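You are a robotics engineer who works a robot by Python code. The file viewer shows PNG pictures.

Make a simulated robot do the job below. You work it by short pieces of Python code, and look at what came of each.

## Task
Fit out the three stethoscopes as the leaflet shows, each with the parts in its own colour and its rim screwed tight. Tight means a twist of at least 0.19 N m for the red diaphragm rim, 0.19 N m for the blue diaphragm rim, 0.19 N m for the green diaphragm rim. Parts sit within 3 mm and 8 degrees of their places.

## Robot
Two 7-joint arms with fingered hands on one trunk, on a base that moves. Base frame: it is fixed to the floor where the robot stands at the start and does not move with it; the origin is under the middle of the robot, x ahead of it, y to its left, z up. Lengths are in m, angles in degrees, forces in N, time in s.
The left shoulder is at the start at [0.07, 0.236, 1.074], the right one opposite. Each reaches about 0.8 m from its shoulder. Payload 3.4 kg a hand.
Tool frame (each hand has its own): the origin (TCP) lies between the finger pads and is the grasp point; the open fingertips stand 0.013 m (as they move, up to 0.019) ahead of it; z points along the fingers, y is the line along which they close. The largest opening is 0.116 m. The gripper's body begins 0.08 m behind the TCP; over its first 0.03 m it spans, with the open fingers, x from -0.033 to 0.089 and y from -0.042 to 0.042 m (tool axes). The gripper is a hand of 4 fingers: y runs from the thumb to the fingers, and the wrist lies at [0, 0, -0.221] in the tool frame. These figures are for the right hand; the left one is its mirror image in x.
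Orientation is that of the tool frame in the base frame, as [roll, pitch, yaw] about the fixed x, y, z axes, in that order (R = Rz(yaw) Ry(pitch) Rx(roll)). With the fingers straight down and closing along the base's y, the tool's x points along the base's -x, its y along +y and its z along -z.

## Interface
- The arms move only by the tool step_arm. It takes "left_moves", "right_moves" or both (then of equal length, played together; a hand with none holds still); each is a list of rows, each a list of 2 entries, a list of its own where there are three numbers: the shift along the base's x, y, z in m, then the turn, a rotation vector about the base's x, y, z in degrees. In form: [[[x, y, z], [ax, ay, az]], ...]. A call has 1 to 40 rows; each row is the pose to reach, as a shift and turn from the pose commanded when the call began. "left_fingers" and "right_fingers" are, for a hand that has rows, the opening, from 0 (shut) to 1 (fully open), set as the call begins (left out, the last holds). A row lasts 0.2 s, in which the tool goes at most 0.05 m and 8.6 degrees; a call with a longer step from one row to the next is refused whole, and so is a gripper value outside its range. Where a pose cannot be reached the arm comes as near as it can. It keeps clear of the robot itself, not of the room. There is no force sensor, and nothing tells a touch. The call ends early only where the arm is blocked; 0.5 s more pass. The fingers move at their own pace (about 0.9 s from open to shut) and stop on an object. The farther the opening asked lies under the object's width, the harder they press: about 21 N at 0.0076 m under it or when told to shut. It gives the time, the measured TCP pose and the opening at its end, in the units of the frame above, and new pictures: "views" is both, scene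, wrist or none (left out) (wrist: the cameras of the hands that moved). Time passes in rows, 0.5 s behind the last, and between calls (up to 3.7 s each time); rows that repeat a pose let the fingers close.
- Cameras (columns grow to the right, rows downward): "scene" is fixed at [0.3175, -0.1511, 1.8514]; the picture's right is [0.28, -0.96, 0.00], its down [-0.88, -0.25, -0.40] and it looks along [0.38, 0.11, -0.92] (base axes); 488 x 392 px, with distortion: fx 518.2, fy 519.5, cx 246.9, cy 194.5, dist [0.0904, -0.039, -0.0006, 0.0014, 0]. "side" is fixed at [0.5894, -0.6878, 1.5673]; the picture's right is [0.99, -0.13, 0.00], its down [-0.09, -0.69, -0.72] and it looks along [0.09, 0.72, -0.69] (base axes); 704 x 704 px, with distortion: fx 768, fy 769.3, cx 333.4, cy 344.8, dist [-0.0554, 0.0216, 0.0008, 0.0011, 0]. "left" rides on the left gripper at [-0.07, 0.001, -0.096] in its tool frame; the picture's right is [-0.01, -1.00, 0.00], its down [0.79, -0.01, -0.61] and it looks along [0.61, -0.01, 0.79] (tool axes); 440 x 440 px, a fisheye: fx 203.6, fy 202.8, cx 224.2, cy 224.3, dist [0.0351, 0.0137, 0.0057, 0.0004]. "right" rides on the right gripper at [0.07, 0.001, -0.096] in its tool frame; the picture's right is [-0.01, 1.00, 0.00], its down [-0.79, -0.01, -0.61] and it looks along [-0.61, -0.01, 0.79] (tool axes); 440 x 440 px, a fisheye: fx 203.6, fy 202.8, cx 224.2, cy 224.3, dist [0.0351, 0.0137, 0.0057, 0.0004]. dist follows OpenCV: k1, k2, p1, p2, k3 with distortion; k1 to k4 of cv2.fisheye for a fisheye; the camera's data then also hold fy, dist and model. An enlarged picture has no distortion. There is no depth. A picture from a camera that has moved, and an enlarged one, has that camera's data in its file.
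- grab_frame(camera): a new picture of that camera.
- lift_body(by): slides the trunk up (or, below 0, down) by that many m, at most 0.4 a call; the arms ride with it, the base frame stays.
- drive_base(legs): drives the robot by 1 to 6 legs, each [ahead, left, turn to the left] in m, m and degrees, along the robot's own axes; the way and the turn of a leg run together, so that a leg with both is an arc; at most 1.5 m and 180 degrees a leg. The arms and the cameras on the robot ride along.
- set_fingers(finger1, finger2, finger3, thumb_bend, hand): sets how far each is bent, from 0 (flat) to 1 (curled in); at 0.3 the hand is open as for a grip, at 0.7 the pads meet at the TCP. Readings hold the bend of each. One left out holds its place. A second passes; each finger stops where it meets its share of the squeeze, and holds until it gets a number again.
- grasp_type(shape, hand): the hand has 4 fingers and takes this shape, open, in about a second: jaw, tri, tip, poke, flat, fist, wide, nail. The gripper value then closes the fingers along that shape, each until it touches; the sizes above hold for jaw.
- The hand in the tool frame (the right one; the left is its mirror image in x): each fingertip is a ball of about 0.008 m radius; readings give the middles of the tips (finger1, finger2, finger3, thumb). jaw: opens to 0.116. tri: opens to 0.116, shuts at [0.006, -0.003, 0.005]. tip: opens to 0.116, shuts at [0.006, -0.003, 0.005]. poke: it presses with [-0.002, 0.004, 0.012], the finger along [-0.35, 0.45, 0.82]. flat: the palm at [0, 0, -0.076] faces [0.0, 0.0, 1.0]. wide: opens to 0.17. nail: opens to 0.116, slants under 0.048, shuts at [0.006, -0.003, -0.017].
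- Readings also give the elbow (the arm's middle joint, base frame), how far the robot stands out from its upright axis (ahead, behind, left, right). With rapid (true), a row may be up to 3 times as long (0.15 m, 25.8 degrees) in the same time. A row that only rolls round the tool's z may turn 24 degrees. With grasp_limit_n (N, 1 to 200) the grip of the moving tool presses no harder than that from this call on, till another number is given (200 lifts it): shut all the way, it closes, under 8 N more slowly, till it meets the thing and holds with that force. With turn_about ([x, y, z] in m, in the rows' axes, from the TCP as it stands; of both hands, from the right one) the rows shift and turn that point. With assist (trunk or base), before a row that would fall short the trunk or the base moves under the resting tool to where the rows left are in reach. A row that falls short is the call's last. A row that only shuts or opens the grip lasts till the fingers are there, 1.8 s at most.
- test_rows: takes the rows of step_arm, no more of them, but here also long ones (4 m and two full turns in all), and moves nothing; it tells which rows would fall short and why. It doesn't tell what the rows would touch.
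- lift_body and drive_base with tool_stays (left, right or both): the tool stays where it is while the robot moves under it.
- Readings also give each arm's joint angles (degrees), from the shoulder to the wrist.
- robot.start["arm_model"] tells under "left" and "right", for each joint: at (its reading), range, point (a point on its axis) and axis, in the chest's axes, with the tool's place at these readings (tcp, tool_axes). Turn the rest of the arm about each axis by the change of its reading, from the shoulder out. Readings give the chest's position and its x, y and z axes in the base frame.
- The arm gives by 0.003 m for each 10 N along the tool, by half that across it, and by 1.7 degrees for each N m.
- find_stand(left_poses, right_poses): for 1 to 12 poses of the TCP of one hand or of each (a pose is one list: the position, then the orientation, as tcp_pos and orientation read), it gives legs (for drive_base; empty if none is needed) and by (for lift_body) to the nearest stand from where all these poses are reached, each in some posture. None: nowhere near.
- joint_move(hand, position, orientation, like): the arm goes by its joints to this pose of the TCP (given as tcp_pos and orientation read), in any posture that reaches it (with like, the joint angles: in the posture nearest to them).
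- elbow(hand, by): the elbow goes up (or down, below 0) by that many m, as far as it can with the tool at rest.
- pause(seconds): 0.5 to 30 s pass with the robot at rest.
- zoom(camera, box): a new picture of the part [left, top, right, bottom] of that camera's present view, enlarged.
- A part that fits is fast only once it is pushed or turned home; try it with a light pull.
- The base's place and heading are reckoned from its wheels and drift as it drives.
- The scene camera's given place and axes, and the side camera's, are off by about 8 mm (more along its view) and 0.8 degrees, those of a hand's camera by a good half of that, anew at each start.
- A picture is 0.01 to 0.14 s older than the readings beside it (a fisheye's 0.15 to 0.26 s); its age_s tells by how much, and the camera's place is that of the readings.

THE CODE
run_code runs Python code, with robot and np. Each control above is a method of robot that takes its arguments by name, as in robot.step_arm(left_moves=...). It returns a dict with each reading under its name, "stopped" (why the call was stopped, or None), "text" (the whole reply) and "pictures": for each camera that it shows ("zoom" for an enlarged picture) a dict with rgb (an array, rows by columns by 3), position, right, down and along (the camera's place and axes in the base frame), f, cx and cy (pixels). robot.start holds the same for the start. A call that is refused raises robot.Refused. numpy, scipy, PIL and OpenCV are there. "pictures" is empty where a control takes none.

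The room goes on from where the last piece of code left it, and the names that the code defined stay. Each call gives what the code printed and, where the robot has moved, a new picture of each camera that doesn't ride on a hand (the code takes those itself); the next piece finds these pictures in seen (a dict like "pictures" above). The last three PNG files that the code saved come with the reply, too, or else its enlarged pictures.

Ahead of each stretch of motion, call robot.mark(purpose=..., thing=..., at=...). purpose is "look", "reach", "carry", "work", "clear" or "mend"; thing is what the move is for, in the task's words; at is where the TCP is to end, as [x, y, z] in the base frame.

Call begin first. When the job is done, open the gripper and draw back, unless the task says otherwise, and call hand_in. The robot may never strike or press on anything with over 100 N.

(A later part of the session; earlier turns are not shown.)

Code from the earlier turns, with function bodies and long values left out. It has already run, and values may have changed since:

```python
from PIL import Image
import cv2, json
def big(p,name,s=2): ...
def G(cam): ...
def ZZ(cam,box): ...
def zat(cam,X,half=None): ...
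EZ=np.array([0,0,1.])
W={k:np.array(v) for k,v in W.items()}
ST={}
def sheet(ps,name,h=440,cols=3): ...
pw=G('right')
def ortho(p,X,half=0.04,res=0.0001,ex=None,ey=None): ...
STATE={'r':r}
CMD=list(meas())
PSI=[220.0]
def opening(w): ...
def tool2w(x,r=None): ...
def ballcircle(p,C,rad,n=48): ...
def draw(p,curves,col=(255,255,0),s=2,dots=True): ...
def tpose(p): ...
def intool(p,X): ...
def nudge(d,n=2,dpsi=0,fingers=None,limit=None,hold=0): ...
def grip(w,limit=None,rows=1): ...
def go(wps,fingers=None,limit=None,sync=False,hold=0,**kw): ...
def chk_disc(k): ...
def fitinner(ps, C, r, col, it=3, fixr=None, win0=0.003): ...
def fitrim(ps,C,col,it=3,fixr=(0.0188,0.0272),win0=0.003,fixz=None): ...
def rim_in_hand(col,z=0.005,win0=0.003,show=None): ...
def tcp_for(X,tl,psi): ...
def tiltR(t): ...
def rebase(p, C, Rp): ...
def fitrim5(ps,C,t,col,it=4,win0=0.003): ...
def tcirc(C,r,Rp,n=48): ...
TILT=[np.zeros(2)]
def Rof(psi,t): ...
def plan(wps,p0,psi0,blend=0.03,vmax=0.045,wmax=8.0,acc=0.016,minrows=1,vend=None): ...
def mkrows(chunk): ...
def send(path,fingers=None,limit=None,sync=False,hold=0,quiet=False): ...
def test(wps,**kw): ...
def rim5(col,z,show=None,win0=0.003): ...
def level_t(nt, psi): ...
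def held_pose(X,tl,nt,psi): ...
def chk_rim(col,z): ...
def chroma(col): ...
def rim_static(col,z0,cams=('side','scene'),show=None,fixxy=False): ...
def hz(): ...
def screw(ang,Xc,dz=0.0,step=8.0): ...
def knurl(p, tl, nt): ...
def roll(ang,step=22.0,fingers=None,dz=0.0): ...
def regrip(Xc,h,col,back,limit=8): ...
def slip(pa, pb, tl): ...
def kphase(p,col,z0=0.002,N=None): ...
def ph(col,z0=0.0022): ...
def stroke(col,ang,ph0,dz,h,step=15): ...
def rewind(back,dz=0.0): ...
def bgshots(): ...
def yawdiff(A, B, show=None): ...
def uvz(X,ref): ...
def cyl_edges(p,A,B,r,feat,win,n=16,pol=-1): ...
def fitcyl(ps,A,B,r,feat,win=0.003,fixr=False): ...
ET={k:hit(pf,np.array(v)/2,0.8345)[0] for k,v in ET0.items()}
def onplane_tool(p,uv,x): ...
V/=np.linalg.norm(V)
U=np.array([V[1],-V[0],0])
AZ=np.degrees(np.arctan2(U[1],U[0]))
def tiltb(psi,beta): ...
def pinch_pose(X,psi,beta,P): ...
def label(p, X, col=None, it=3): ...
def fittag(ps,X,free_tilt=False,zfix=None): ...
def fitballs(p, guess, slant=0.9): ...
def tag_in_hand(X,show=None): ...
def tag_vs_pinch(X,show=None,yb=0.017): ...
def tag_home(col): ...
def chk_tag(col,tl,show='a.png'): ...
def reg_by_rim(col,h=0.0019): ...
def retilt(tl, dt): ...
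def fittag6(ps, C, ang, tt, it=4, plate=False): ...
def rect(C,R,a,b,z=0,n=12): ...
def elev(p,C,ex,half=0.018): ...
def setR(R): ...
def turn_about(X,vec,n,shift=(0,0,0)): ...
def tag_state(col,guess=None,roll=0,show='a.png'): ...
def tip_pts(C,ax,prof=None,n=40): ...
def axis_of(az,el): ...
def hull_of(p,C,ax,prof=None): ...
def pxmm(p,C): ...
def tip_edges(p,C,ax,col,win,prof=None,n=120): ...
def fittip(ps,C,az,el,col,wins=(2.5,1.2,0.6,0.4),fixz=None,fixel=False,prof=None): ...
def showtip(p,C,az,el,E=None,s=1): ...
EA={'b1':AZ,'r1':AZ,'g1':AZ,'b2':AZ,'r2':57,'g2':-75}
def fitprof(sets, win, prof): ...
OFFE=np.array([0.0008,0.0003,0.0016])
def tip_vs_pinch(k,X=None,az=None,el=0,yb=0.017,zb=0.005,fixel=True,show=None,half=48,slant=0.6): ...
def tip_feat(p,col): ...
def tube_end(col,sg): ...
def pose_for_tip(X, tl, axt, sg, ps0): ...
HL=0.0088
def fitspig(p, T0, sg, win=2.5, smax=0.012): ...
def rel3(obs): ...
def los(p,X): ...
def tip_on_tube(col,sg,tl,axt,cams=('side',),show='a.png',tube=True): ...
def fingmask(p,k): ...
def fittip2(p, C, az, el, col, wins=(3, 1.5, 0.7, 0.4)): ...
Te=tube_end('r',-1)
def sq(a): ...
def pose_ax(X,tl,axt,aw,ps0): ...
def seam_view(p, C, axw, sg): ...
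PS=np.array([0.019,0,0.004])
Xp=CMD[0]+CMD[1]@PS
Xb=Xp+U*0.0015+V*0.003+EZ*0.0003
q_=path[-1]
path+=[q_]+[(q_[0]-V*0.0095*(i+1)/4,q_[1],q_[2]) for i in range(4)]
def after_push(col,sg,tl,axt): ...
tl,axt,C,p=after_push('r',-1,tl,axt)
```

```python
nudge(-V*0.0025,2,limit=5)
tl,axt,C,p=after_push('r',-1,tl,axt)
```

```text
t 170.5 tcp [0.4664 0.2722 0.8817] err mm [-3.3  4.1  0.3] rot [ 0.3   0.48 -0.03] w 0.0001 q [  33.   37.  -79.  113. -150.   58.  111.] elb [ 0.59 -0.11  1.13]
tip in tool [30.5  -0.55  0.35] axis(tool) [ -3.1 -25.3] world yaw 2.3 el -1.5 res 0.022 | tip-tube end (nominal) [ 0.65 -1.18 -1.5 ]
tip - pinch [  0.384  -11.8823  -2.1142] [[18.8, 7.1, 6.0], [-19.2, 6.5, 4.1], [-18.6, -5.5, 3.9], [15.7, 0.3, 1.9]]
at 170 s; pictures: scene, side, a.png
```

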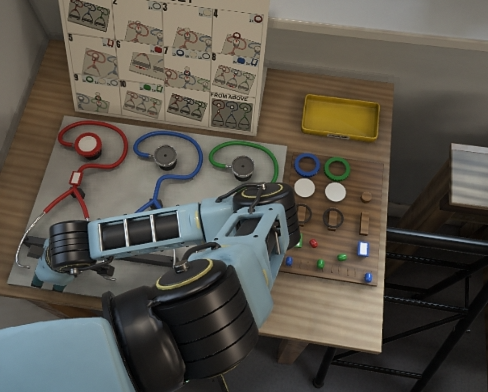

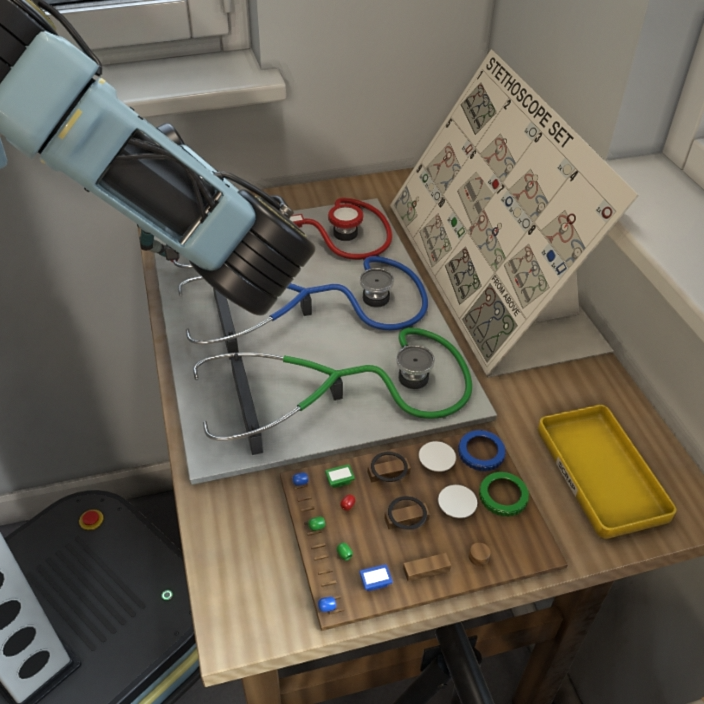

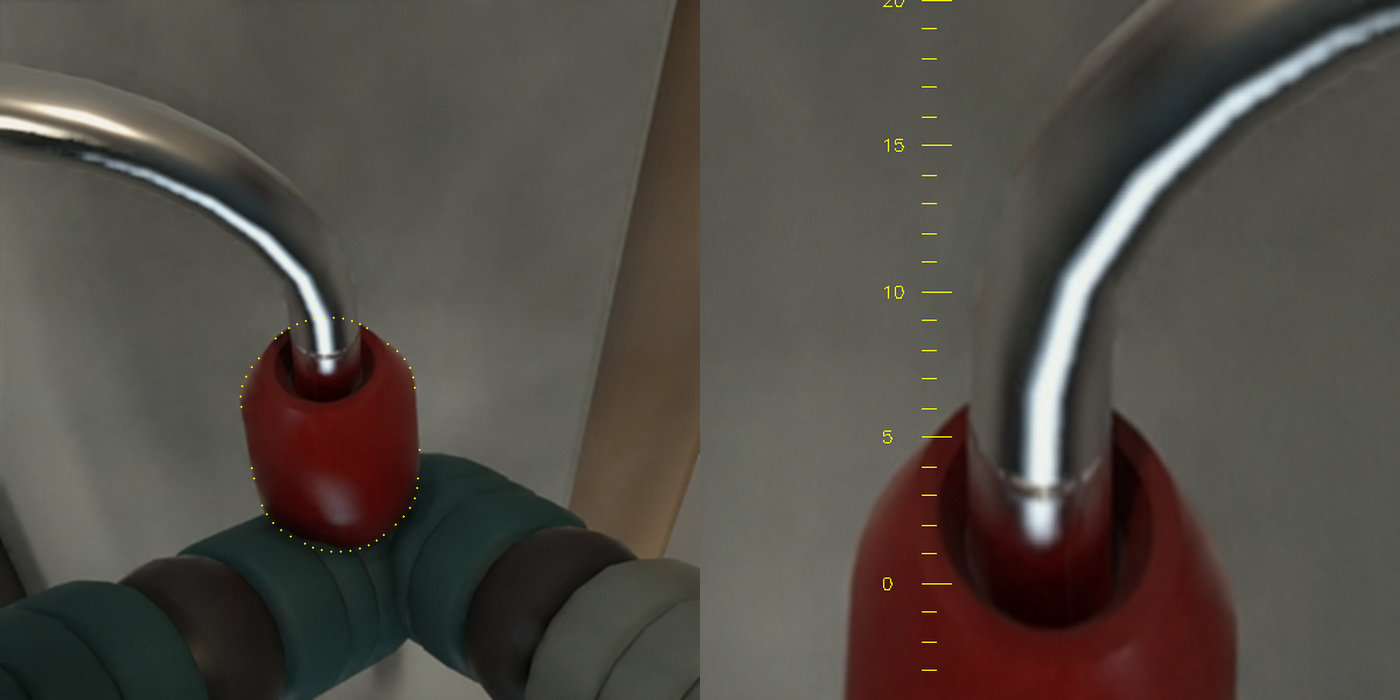

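```python
PJ=np.array([0.019,0,0.0046]);k='r2';ax2=axis_of(EA[k],0);ps2_=EA[k]+360
OFFK=np.array([0.0008,0.0015,0.0008])
wh=pinch_pose(ET[k]-ax2*0.0015+OFFK+EZ*0.013,ps2_,-22,PJ);print(wh)
p0=CMD[0].copy()
robot.mark(purpose="clear",thing="red ear tip",at=[float(v) for v in p0+V*0.012+EZ*0.03])
send([(p0+V*0.004,PSI[0]),(p0+V*0.009+EZ*0.003,PSI[0]),(p0+V*0.012+EZ*0.014,PSI[0]),(p0+V*0.012+EZ*0.03,PSI[0])])
sc=zat('scene',Te,20);pr=zat('right',Te,40)
robot.mark(purpose="reach",thing="second red ear tip",at=[float(v) for v in wh[0]-EZ*0.01])
wps=[(CMD[0]+[0.01,-0.05,0.012],PSI[0]+10,TILT[0]),(wh[0]+EZ*0.055,wh[1],wh[2]),wh]
if test(wps,vend=0.008):
    go(wps,fingers=opening(0.019),vend=0.008)
    d,C,az,el,p=tip_vs_pinch(k,yb=0.0175,half=60)
    ps=zat('side',Te,22)
    sheet([showtip(p,C,az,el,None,2),pr,ps],'a.png',620,3)
```

```text
(array([ 0.6583, -0.2109,  0.8602]), np.float64(408.98459288073843), array([-16.5997,  14.4378]))
t 171.9 tcp [0.4662 0.2773 0.9108] err mm [-2.  -2.7 -0.6] rot [ 0.01  0.36 -0.07] w 0.0001 q [  36.   36.  -78.  116. -147.   63.  112.] elb [ 0.6  -0.1   1.14]
22 every row is in reach
t 179.4 tcp [ 0.6589 -0.2144  0.8576] err mm [ 0.6 -3.5 -2.6] rot [-0.26 -0.14  0.03] w 0.0195 q [  38.   91.  -89.  101. -100.   62.  -85.] elb [ 0.58 -0.29  1.3 ]
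balls [[19.0, 17.4, 3.8], [19.0, -17.2, 3.4]] tip [ 0.6688 -0.1993  0.8333] az 49.6 el -0.0 | tip-pinch world [ -0.9    1.78 -12.19] tool [ 5.28 -1.89 11.01] axis(tool) [ -0.6 -21.5] res 0.039
at 179 s; pictures: scene, side, a.png
```

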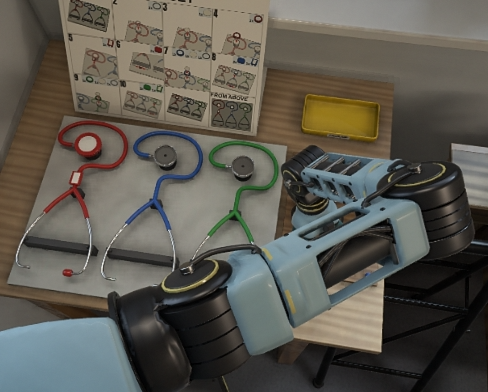

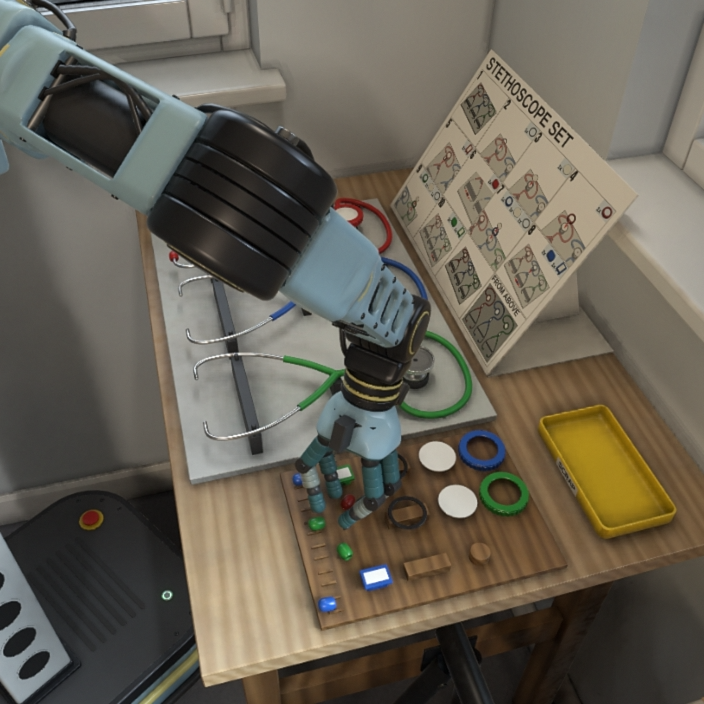

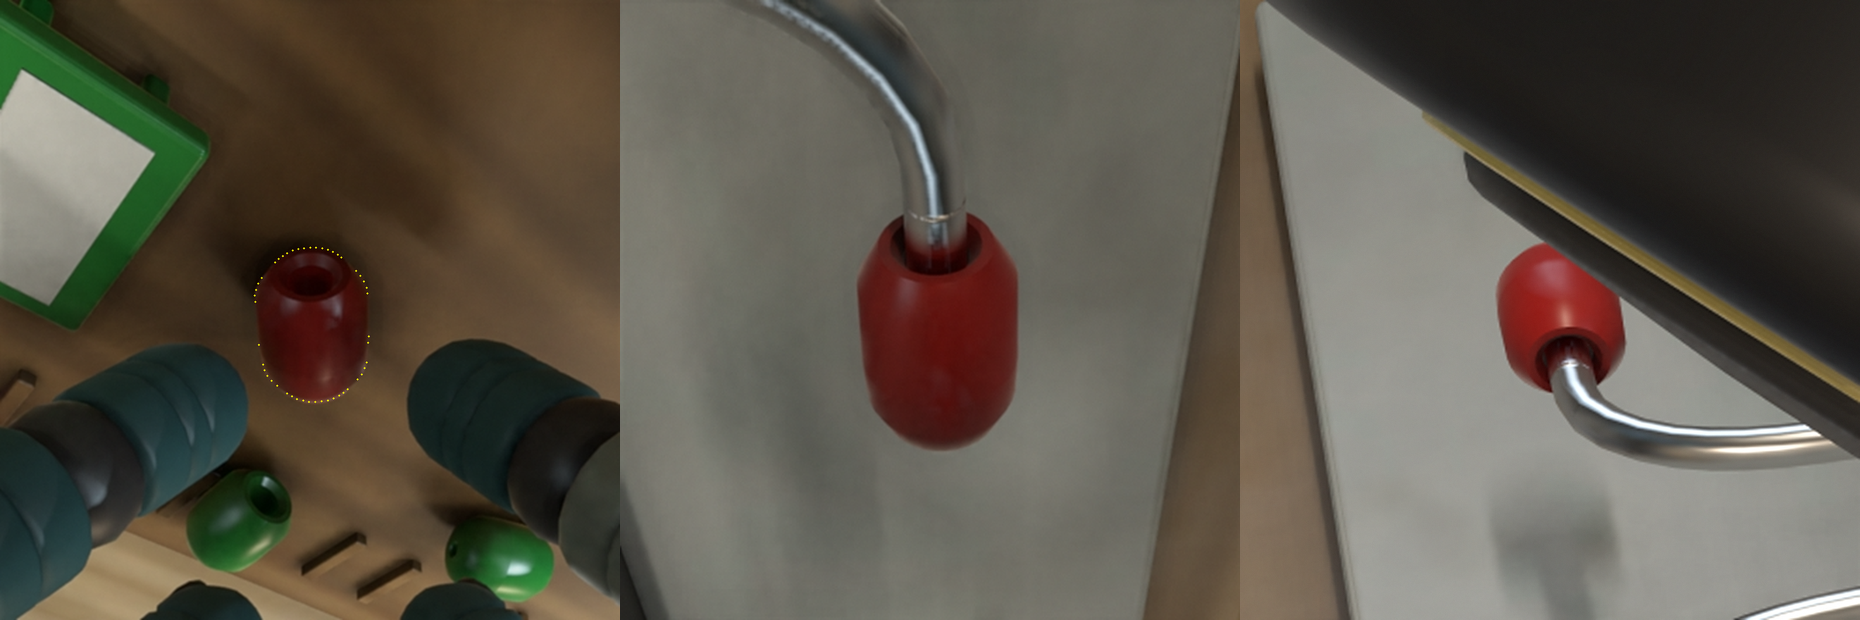

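```python
latv=np.cross(EZ,ax2)
nudge(latv*(d@latv)*0.65+ax2*((d@ax2)-0.0015)+EZ*(d[2]+0.0026),3)
d,C,az,el,p=tip_vs_pinch(k,yb=0.0175,half=60,show='a.png');print('along %.2f lateral %.2f'%(d@ax2*1000,d@latv*1000),np.array(STATE['r']['right_fingertips'])*1000)
```

```text
t 180.4 tcp [ 0.6569 -0.2113  0.8494] err mm [-0.  -0.6 -1.2] rot [-0.26 -0.14  0.03] w 0.0195 q [  37.   90.  -89.  100. -100.   61.  -84.] elb [ 0.58 -0.29  1.29]
balls [[19.0, 17.4, 3.9], [19.0, -17.2, 3.5]] tip [ 0.6692 -0.1989  0.8322] az 50.0 el -0.0 | tip-pinch world [ 1.66  1.23 -5.92] tool [4.09 0.41 4.74] axis(tool) [ -0.9 -21.5] res 0.055
along 2.01 lateral -0.45 [[ 19.   17.3   4.4]
 [-19.   18.1   5.3]
 [-18.4 -17.9   5.2]
 [ 18.4 -16.6   4.8]]
at 180 s; pictures: scene, side, a.png
```

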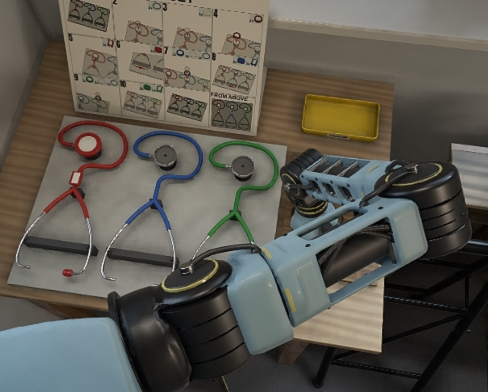

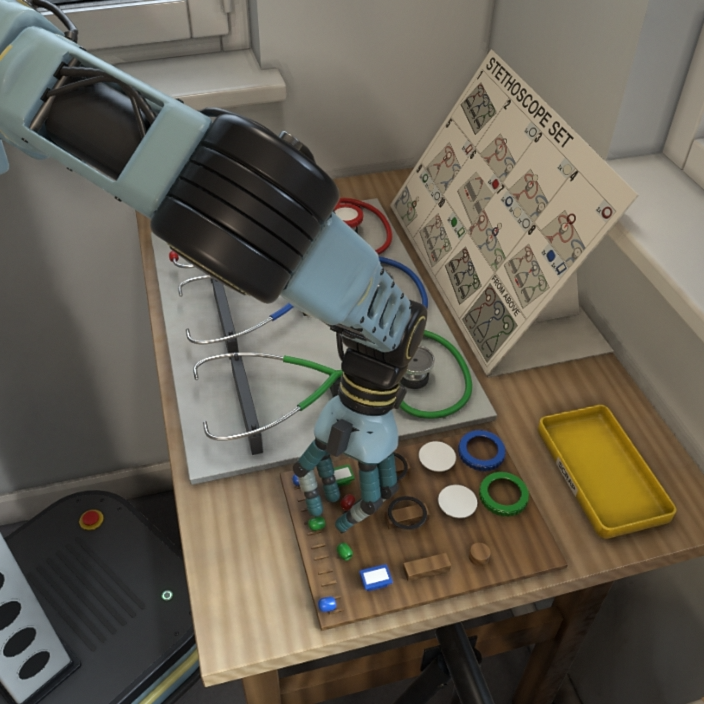

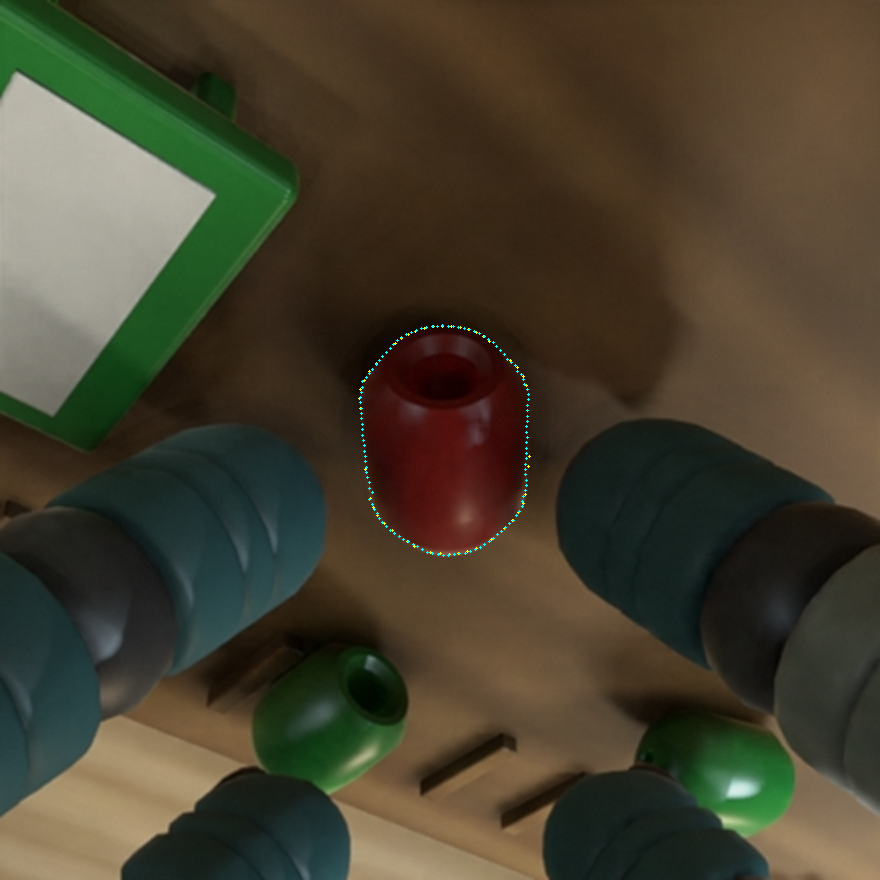

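```python
q=zat('right',W['gtag'],50);C6,a6,t6,e,R6=fittag6([q],W['gtag'],9.8,np.zeros(2));print('label minus known',((C6-W['gtag'])*1000).round(2),a6,t6,e)
Ct,ang,_,e=fittag([q],W['gtag']);print(((Ct-W['gtag'])*1000).round(2))
t_,R_=tpose(p);B_=t_+R_@[0.019,0,0.0037]-(Ct-W['gtag']);print('tip - pinch',(ET[k]-B_)*1000)
ps=zat('side',ET[k],30)
X,N=ballcircle(ps,B_+R_[:,1]*0.0173,0.008,40);X2,_=ballcircle(ps,B_-R_[:,1]*0.0173,0.008,40)
Image.fromarray(draw(ps,[X,X2],s=1.4)).save('a.png')
```

```text
label minus known [-1.37  0.   -2.62] 9.433199353682213 [0.0782 1.1523] 0.0022528377714095818
[ 0.27  0.25 -2.85]
tip - pinch [ 1.6786  1.1042 -5.9408]
at 180 s; pictures: a.png
```

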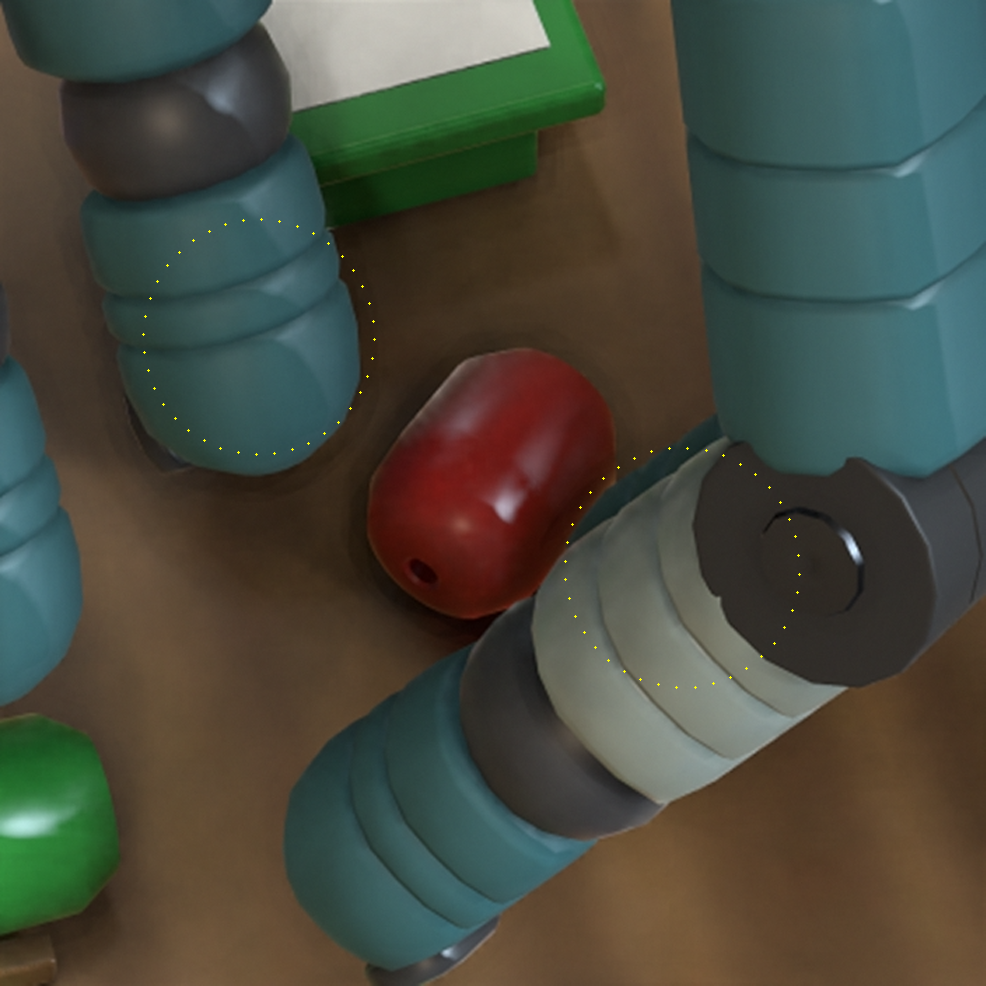

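```python
nudge(-EZ*0.0027+ax2*0.0008-latv*0.0002,2)
d,C,az,el,p=tip_vs_pinch(k,yb=0.0175,half=60);print('along %.2f lateral %.2f'%(d@ax2*1000,d@latv*1000),np.array(STATE['r']['right_fingertips'])*1000)
ps2=zat('side',ET[k],30);sheet([ps,ps2],'a.png',800,2)
```

```text
t 181.3 tcp [ 0.6565 -0.2109  0.8494] err mm [-1.1 -0.7  1.5] rot [-0.26 -0.14  0.03] w 0.0185 q [  37.   89.  -89.  100. -100.   61.  -84.] elb [ 0.58 -0.29  1.29]
balls [[19.0, 17.8, 3.7], [19.0, -16.5, 3.6]] tip [ 0.6695 -0.1994  0.8351] az 49.5 el -0.0 | tip-pinch world [ 2.49  0.93 -3.74] tool [3.57 1.25 2.61] axis(tool) [ -0.4 -21.4] res 0.060
along 2.34 lateral -1.27 [[ 18.6  16.9   4.8]
 [-19.   18.1   5.3]
 [-18.4 -17.9   5.2]
 [ 18.4 -16.6   4.8]]
at 181 s; pictures: scene, side, a.png
```

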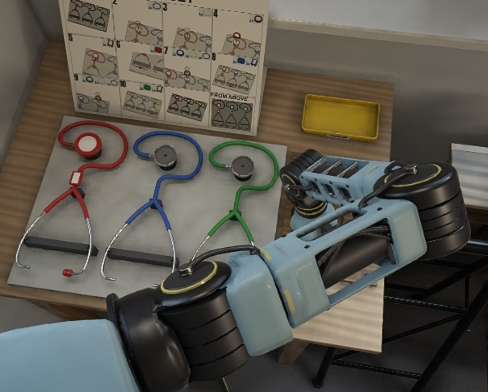

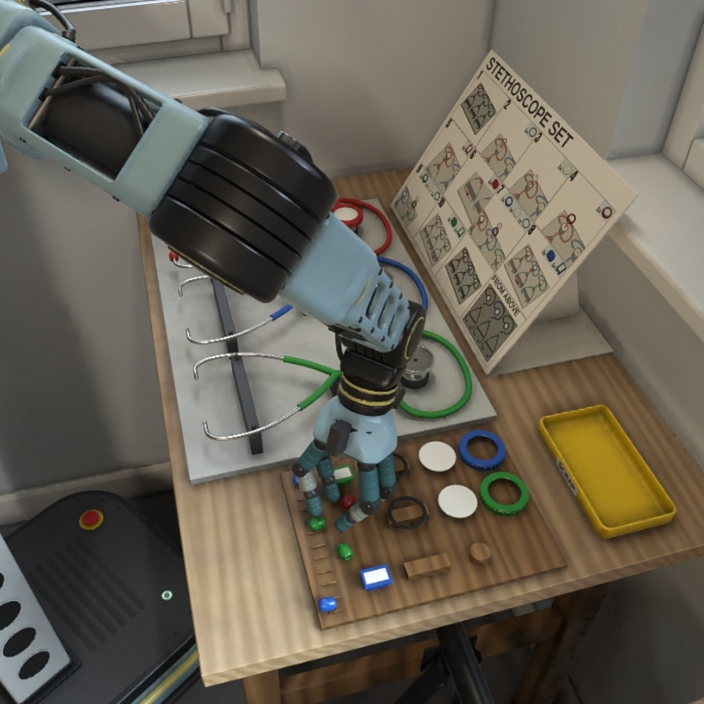

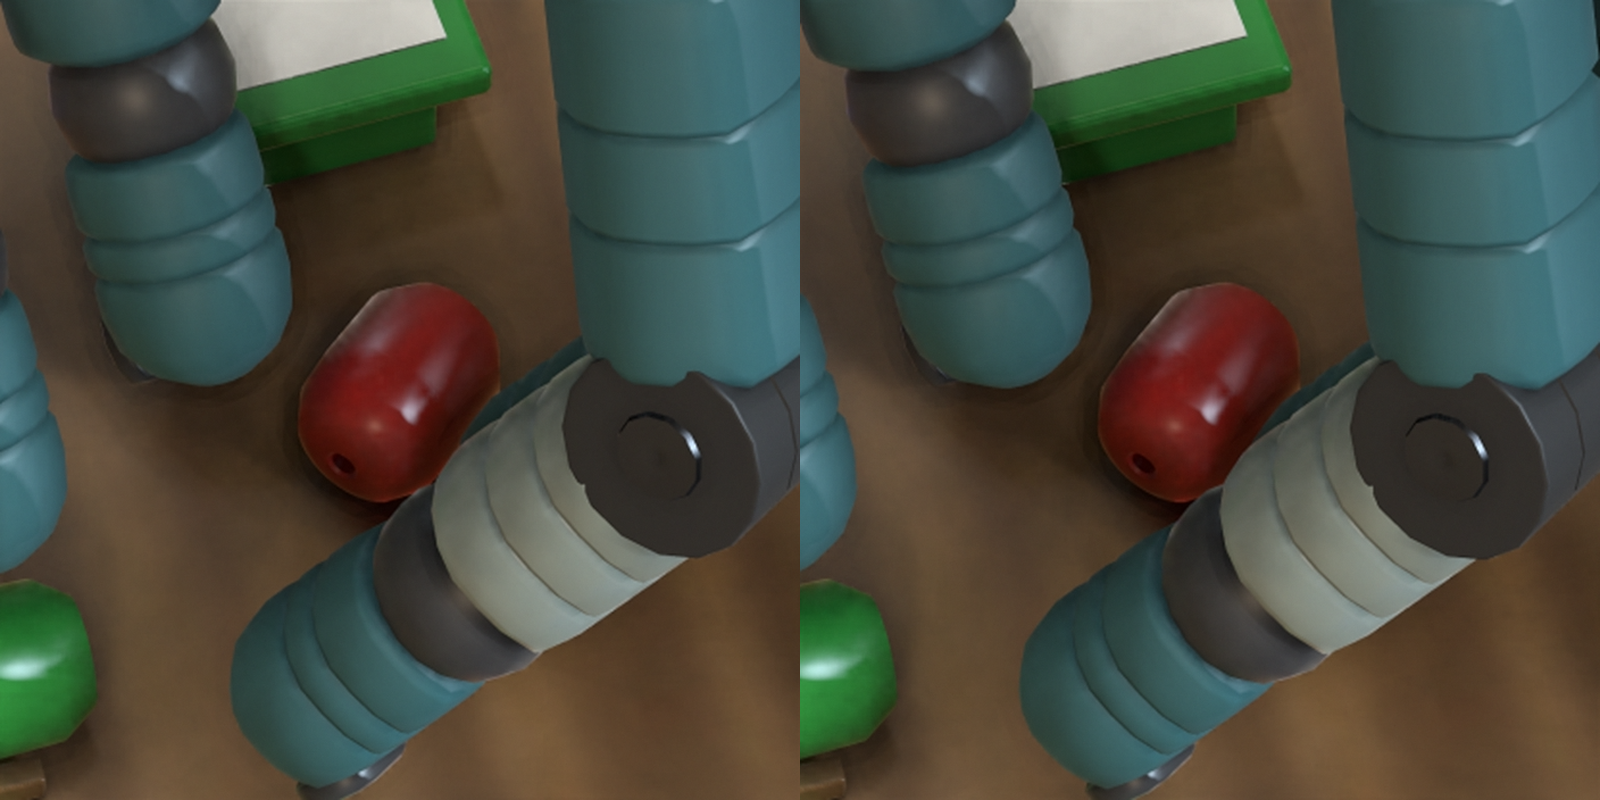

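```python
grip(0.009,5)
d,C,az,el,p=tip_vs_pinch(k,yb=0.014,half=50,fixel=False)
robot.mark(purpose="carry",thing="second red ear tip",at=[float(v) for v in pinch_pose(tube_end('r',1),457.3,-22,PJ)[0]])
nudge(EZ*0.009,2,limit=1.5)
d,C,az,el,p=tip_vs_pinch(k,X=C+EZ*0.006,yb=0.014,half=50,fixel=False,show='a.png');print(intool(p,C)*1000,np.array(STATE['r']['right_fingertips'])*1000)
```

```text
t 182.2 tcp [ 0.6566 -0.2105  0.8489] err mm [-1.  -0.3  1. ] rot [-0.17 -0.35 -0.04] w 0.0119 q [  37.   89.  -89.  100. -100.   61.  -84.] elb [ 0.58 -0.29  1.29]
[[ 19.7  12.    3.9]
 [-19.3   7.1   1.8]
 [-19.3  -7.9   2. ]
 [ 17.5 -13.7   4.8]] None
balls [[19.0, 13.4, 3.3], [19.0, -13.4, 2.6]] tip [ 0.6674 -0.1997  0.8328] az 50.2 el -4.4 | tip-pinch world [-0.02  0.26 -5.14] tool [ 2.09 -0.2   4.71] axis(tool) [ -1.2 -17.2] res 0.035
t 183.1 tcp [ 0.6566 -0.2121  0.8545] err mm [-1.  -1.9 -2.4] rot [-0.26 -0.14  0.03] w 0.0118 q [  37.   90.  -89.  101. -100.   62.  -84.] elb [ 0.58 -0.29  1.3 ]
balls [[19.0, 12.9, 3.7], [19.0, -13.0, 4.0]] tip [ 0.6684 -0.199   0.8397] az 48.6 el -3.0 | tip-pinch world [ 0.58  0.79 -4.78] tool [ 2.71 -0.09  4.06] axis(tool) [  0.4 -18.8] res 0.028
[21.7078 -0.1562  7.9109] [[ 19.   13.4   3.8]
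 [-18.6   9.9   2.8]
 [-18.5 -11.2   3.5]
 [ 19.  -13.5   4. ]]
at 183 s; pictures: scene, side, a.png
```

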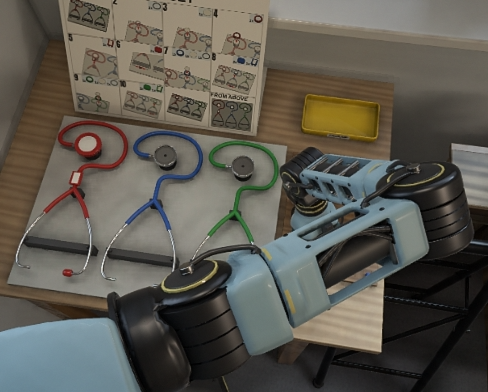

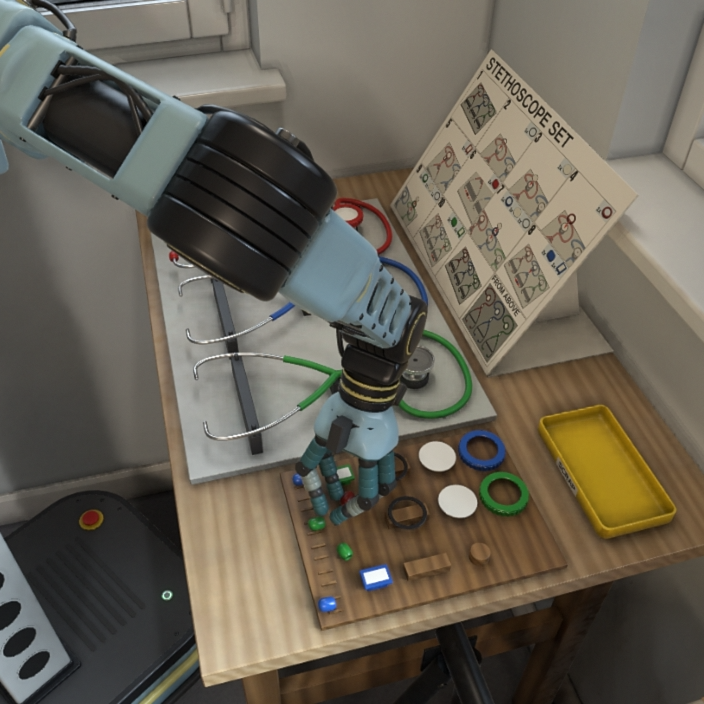

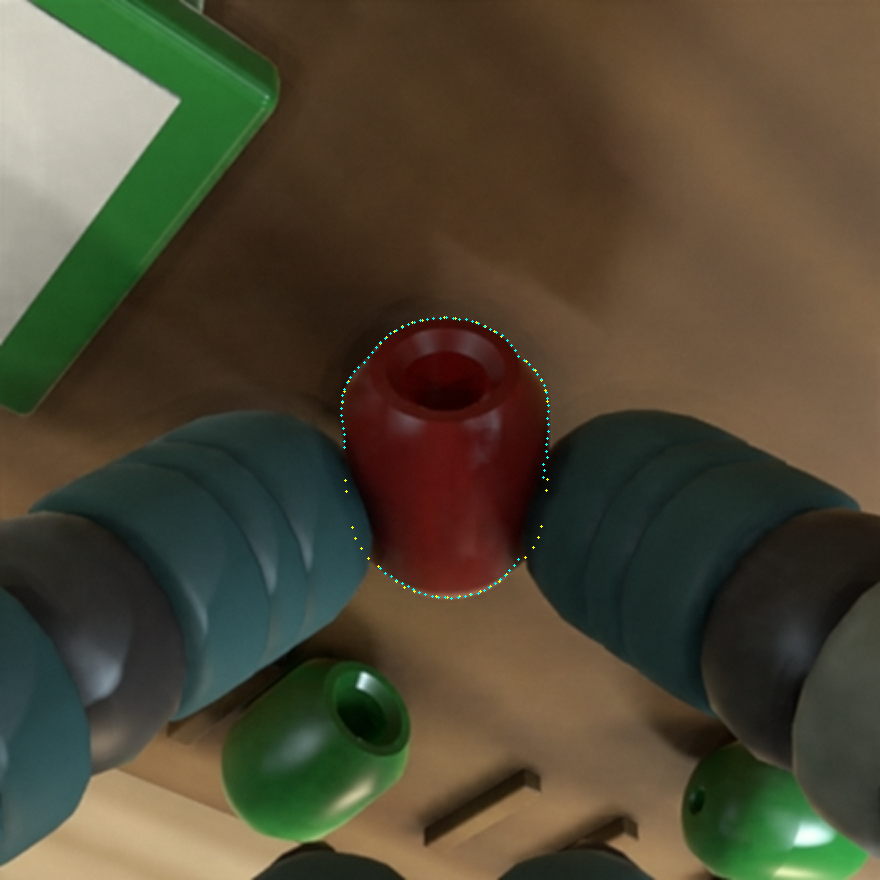

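```python
Xb=W['ring3'].copy();print(Xb,W['ring2'],W['ring1'])
ps=zat('side',Xb,40);ph_=zat('right',Xb,60)
ims=[]
for q in (ps,ph_,ST['ring3','scene'] if ('ring3','scene') in ST else ps):
    X=Xb.copy();X[2]=0.838;im,_=ortho(q,X,0.04,0.000125,U,-V);im=im.copy()
    for j in range(-4,5):
        cv2.line(im,(320+j*80,0),(320+j*80,14),(255,255,0),1);cv2.line(im,(0,320+j*80),(14,320+j*80),(255,255,0),1)
    cv2.drawMarker(im,(320,320),(255,255,0));ims.append(im)
sheet(ims,'a.png',640,3)
```

```text
[ 0.74   -0.2907  0.8413] [ 0.7315 -0.2253  0.8414] [ 0.7232 -0.1599  0.8412]
at 183 s; pictures: a.png
```

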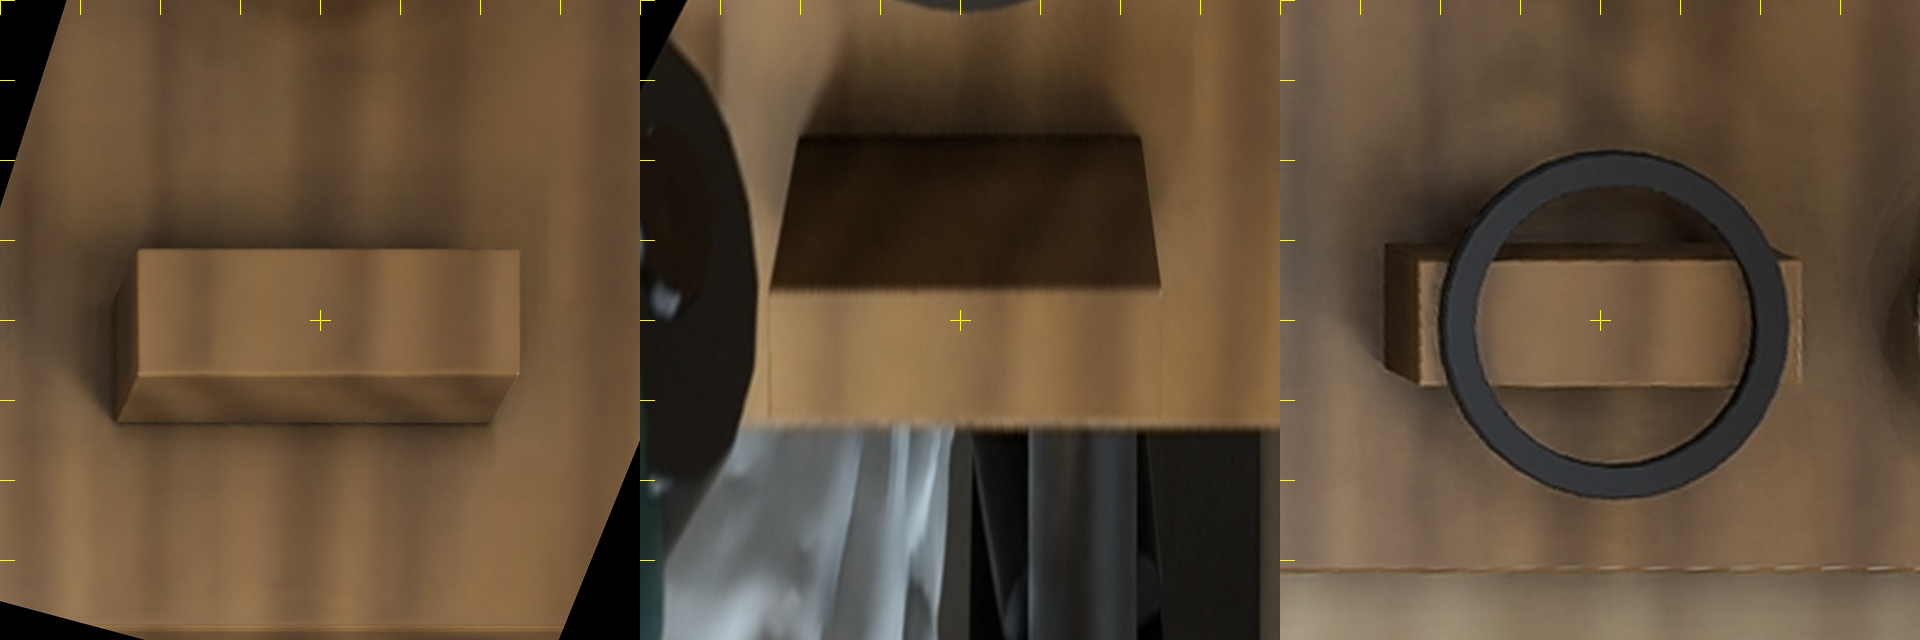

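```python
BLK=W['ring3']-U*0.008;BLK[2]=0.8465
wb=pinch_pose(BLK+[0.0008,0.0016,0],367.3,-22,PJ);wb[0][2]=0.8585;print(wb,CMD[0])
robot.mark(purpose="mend",thing="second red ear tip",at=[float(v) for v in wb[0]])
wps=[(CMD[0]+[0.008,-0.008,0.022],PSI[0]-4,tiltb(PSI[0]-4,-22)),(wb[0]+EZ*0.022,wb[1],wb[2]),wb]
if test(wps,vend=0.005):
    go(wps,vend=0.005)
    d,C,az,el,p=tip_vs_pinch(k,X=tool2w([0.0195,0,0.005])[0],az=AZ,yb=0.014,half=50,fixel=False);print(intool(p,C)*1000,np.array(STATE['r']['right_fingertips'])*1000)
    sheet([showtip(p,C,az,el,None,2),zat('side',BLK,30)],'a.png',880,2)
```

```text
(array([ 0.7171, -0.2922,  0.8585]), 367.3, array([-2.7954, 21.8217])) [ 0.6576 -0.2102  0.8569]
11 every row is in reach
t 186.1 tcp [ 0.7158 -0.2943  0.8569] err mm [-1.3 -2.1 -1.6] rot [-0.36 -0.15  0.05] w 0.0099 q [ 35.  87. -89.  66. -65.  63. -90.] elb [ 0.59 -0.28  1.28]
balls [[19.0, 13.9, 4.4], [19.0, -13.4, 4.1]] tip [ 0.7349 -0.294   0.8455] az 6.2 el -2.5 | tip-pinch world [1.52 0.02 0.11] tool [ 1.36  0.18 -0.66] axis(tool) [  1.1 -19.1] res 0.047
[20.3582  0.4039  3.5533] [[ 19.   13.6   4.5]
 [-18.8  11.2   3.8]
 [-19.1 -11.6   4.6]
 [ 19.4 -12.9   5.3]]
at 186 s; pictures: scene, side, a.png
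```

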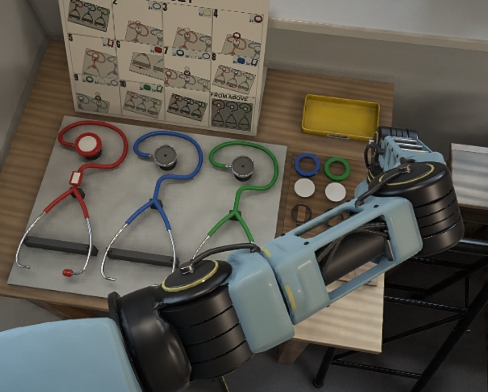

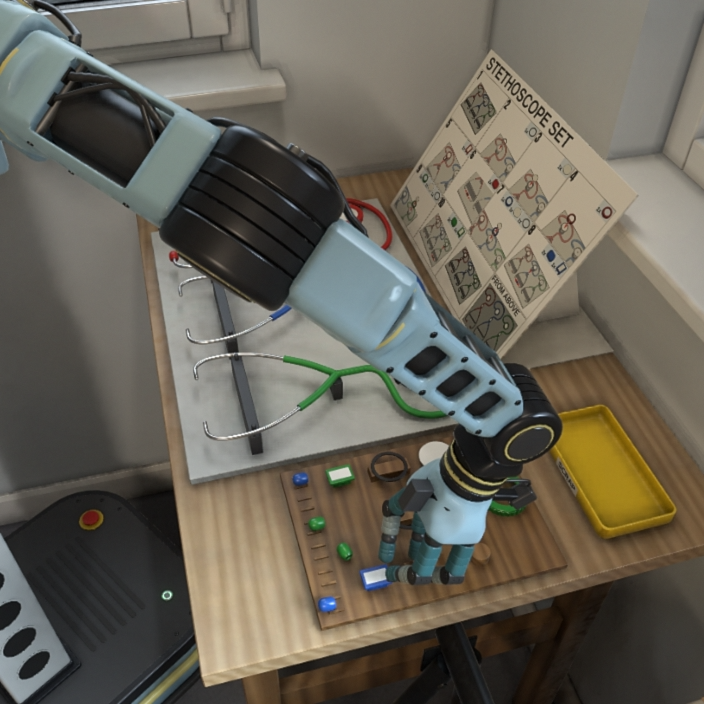

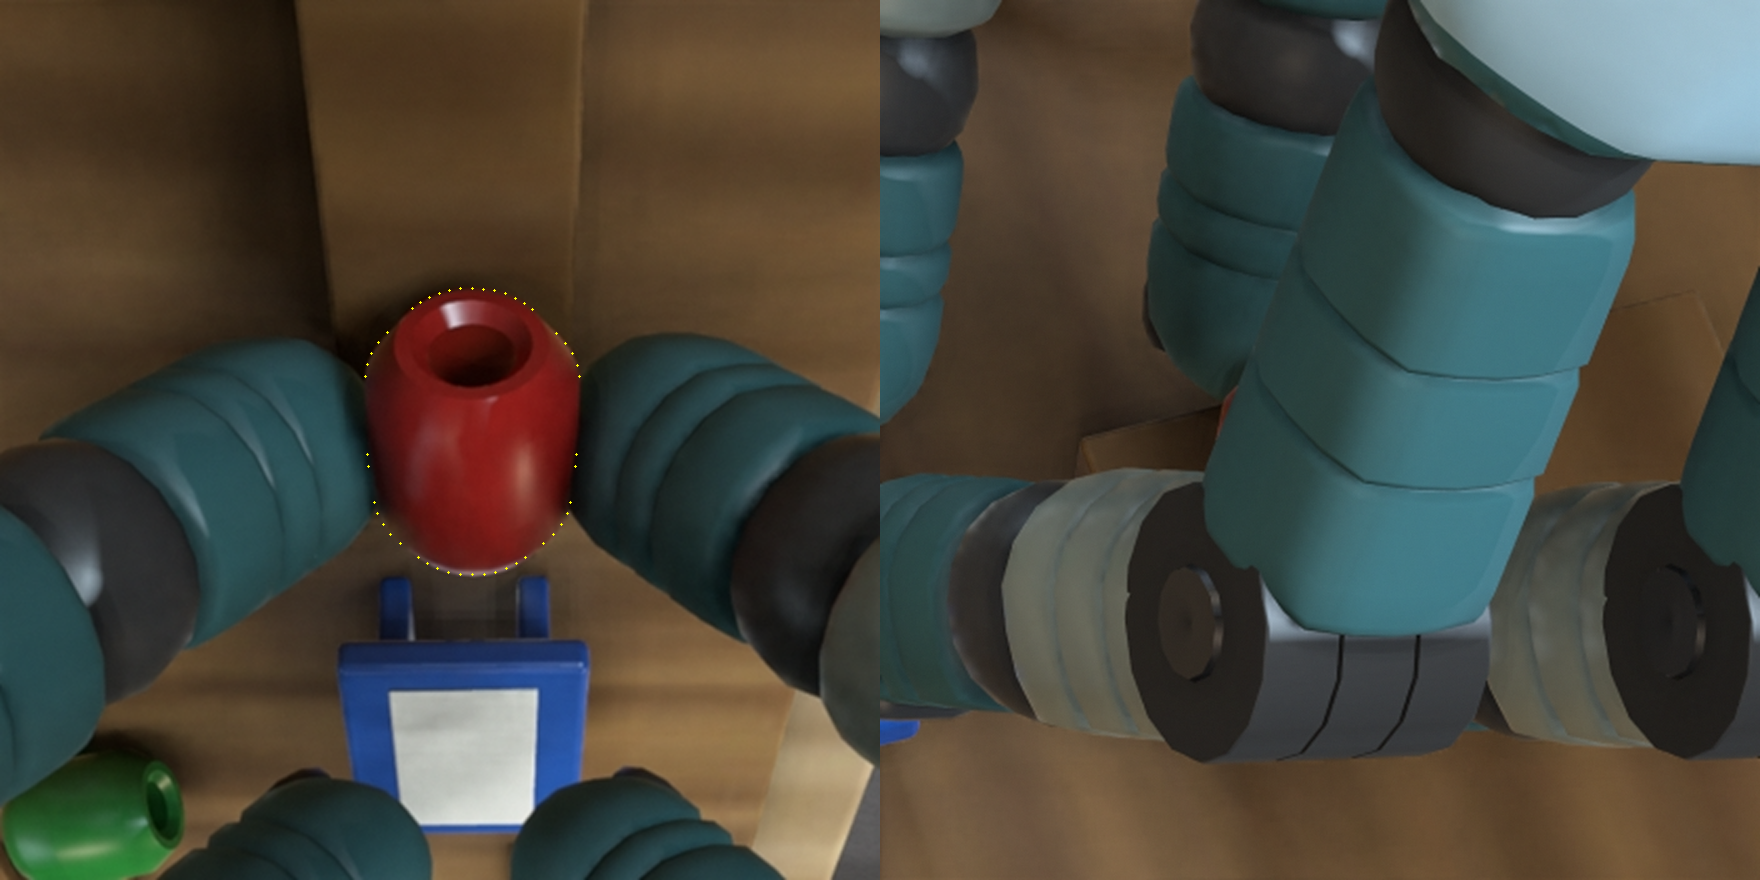

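```python
tl=intool(p,C);axt=axis_of(az,el)@tpose(p)[1];sg=1;Te=tube_end('r',sg)
wp=pose_ax(Te-sg*V*(HL+0.004)+OFFE,tl,axt,sg*V,457);print(wp)
wps=[(CMD[0]+[-0.01,0.01,0.055],PSI[0]+5,TILT[0]),(wp[0]+[0,-0.01,0.042],wp[1],wp[2]),wp]
print(test(wps,vend=0.008))
pl=G('left');pS=G('side')
big(pl,'a.png',2);big(pw,'b.png',2);print(pw['position'],pl['position'])
big(ZZ('side',[0,0,352,352]),'c.png',1.3)
```

```text
(array([0.4655, 0.2873, 0.8797]), np.float64(458.42712968347746), array([-19.2306,  -2.849 ]))
19 every row is in reach
True
[0.6309 0.0193 1.3231] [0.4104 0.2981 1.7882]
at 186 s; pictures: scene, side, a.png, b.png, c.png
```

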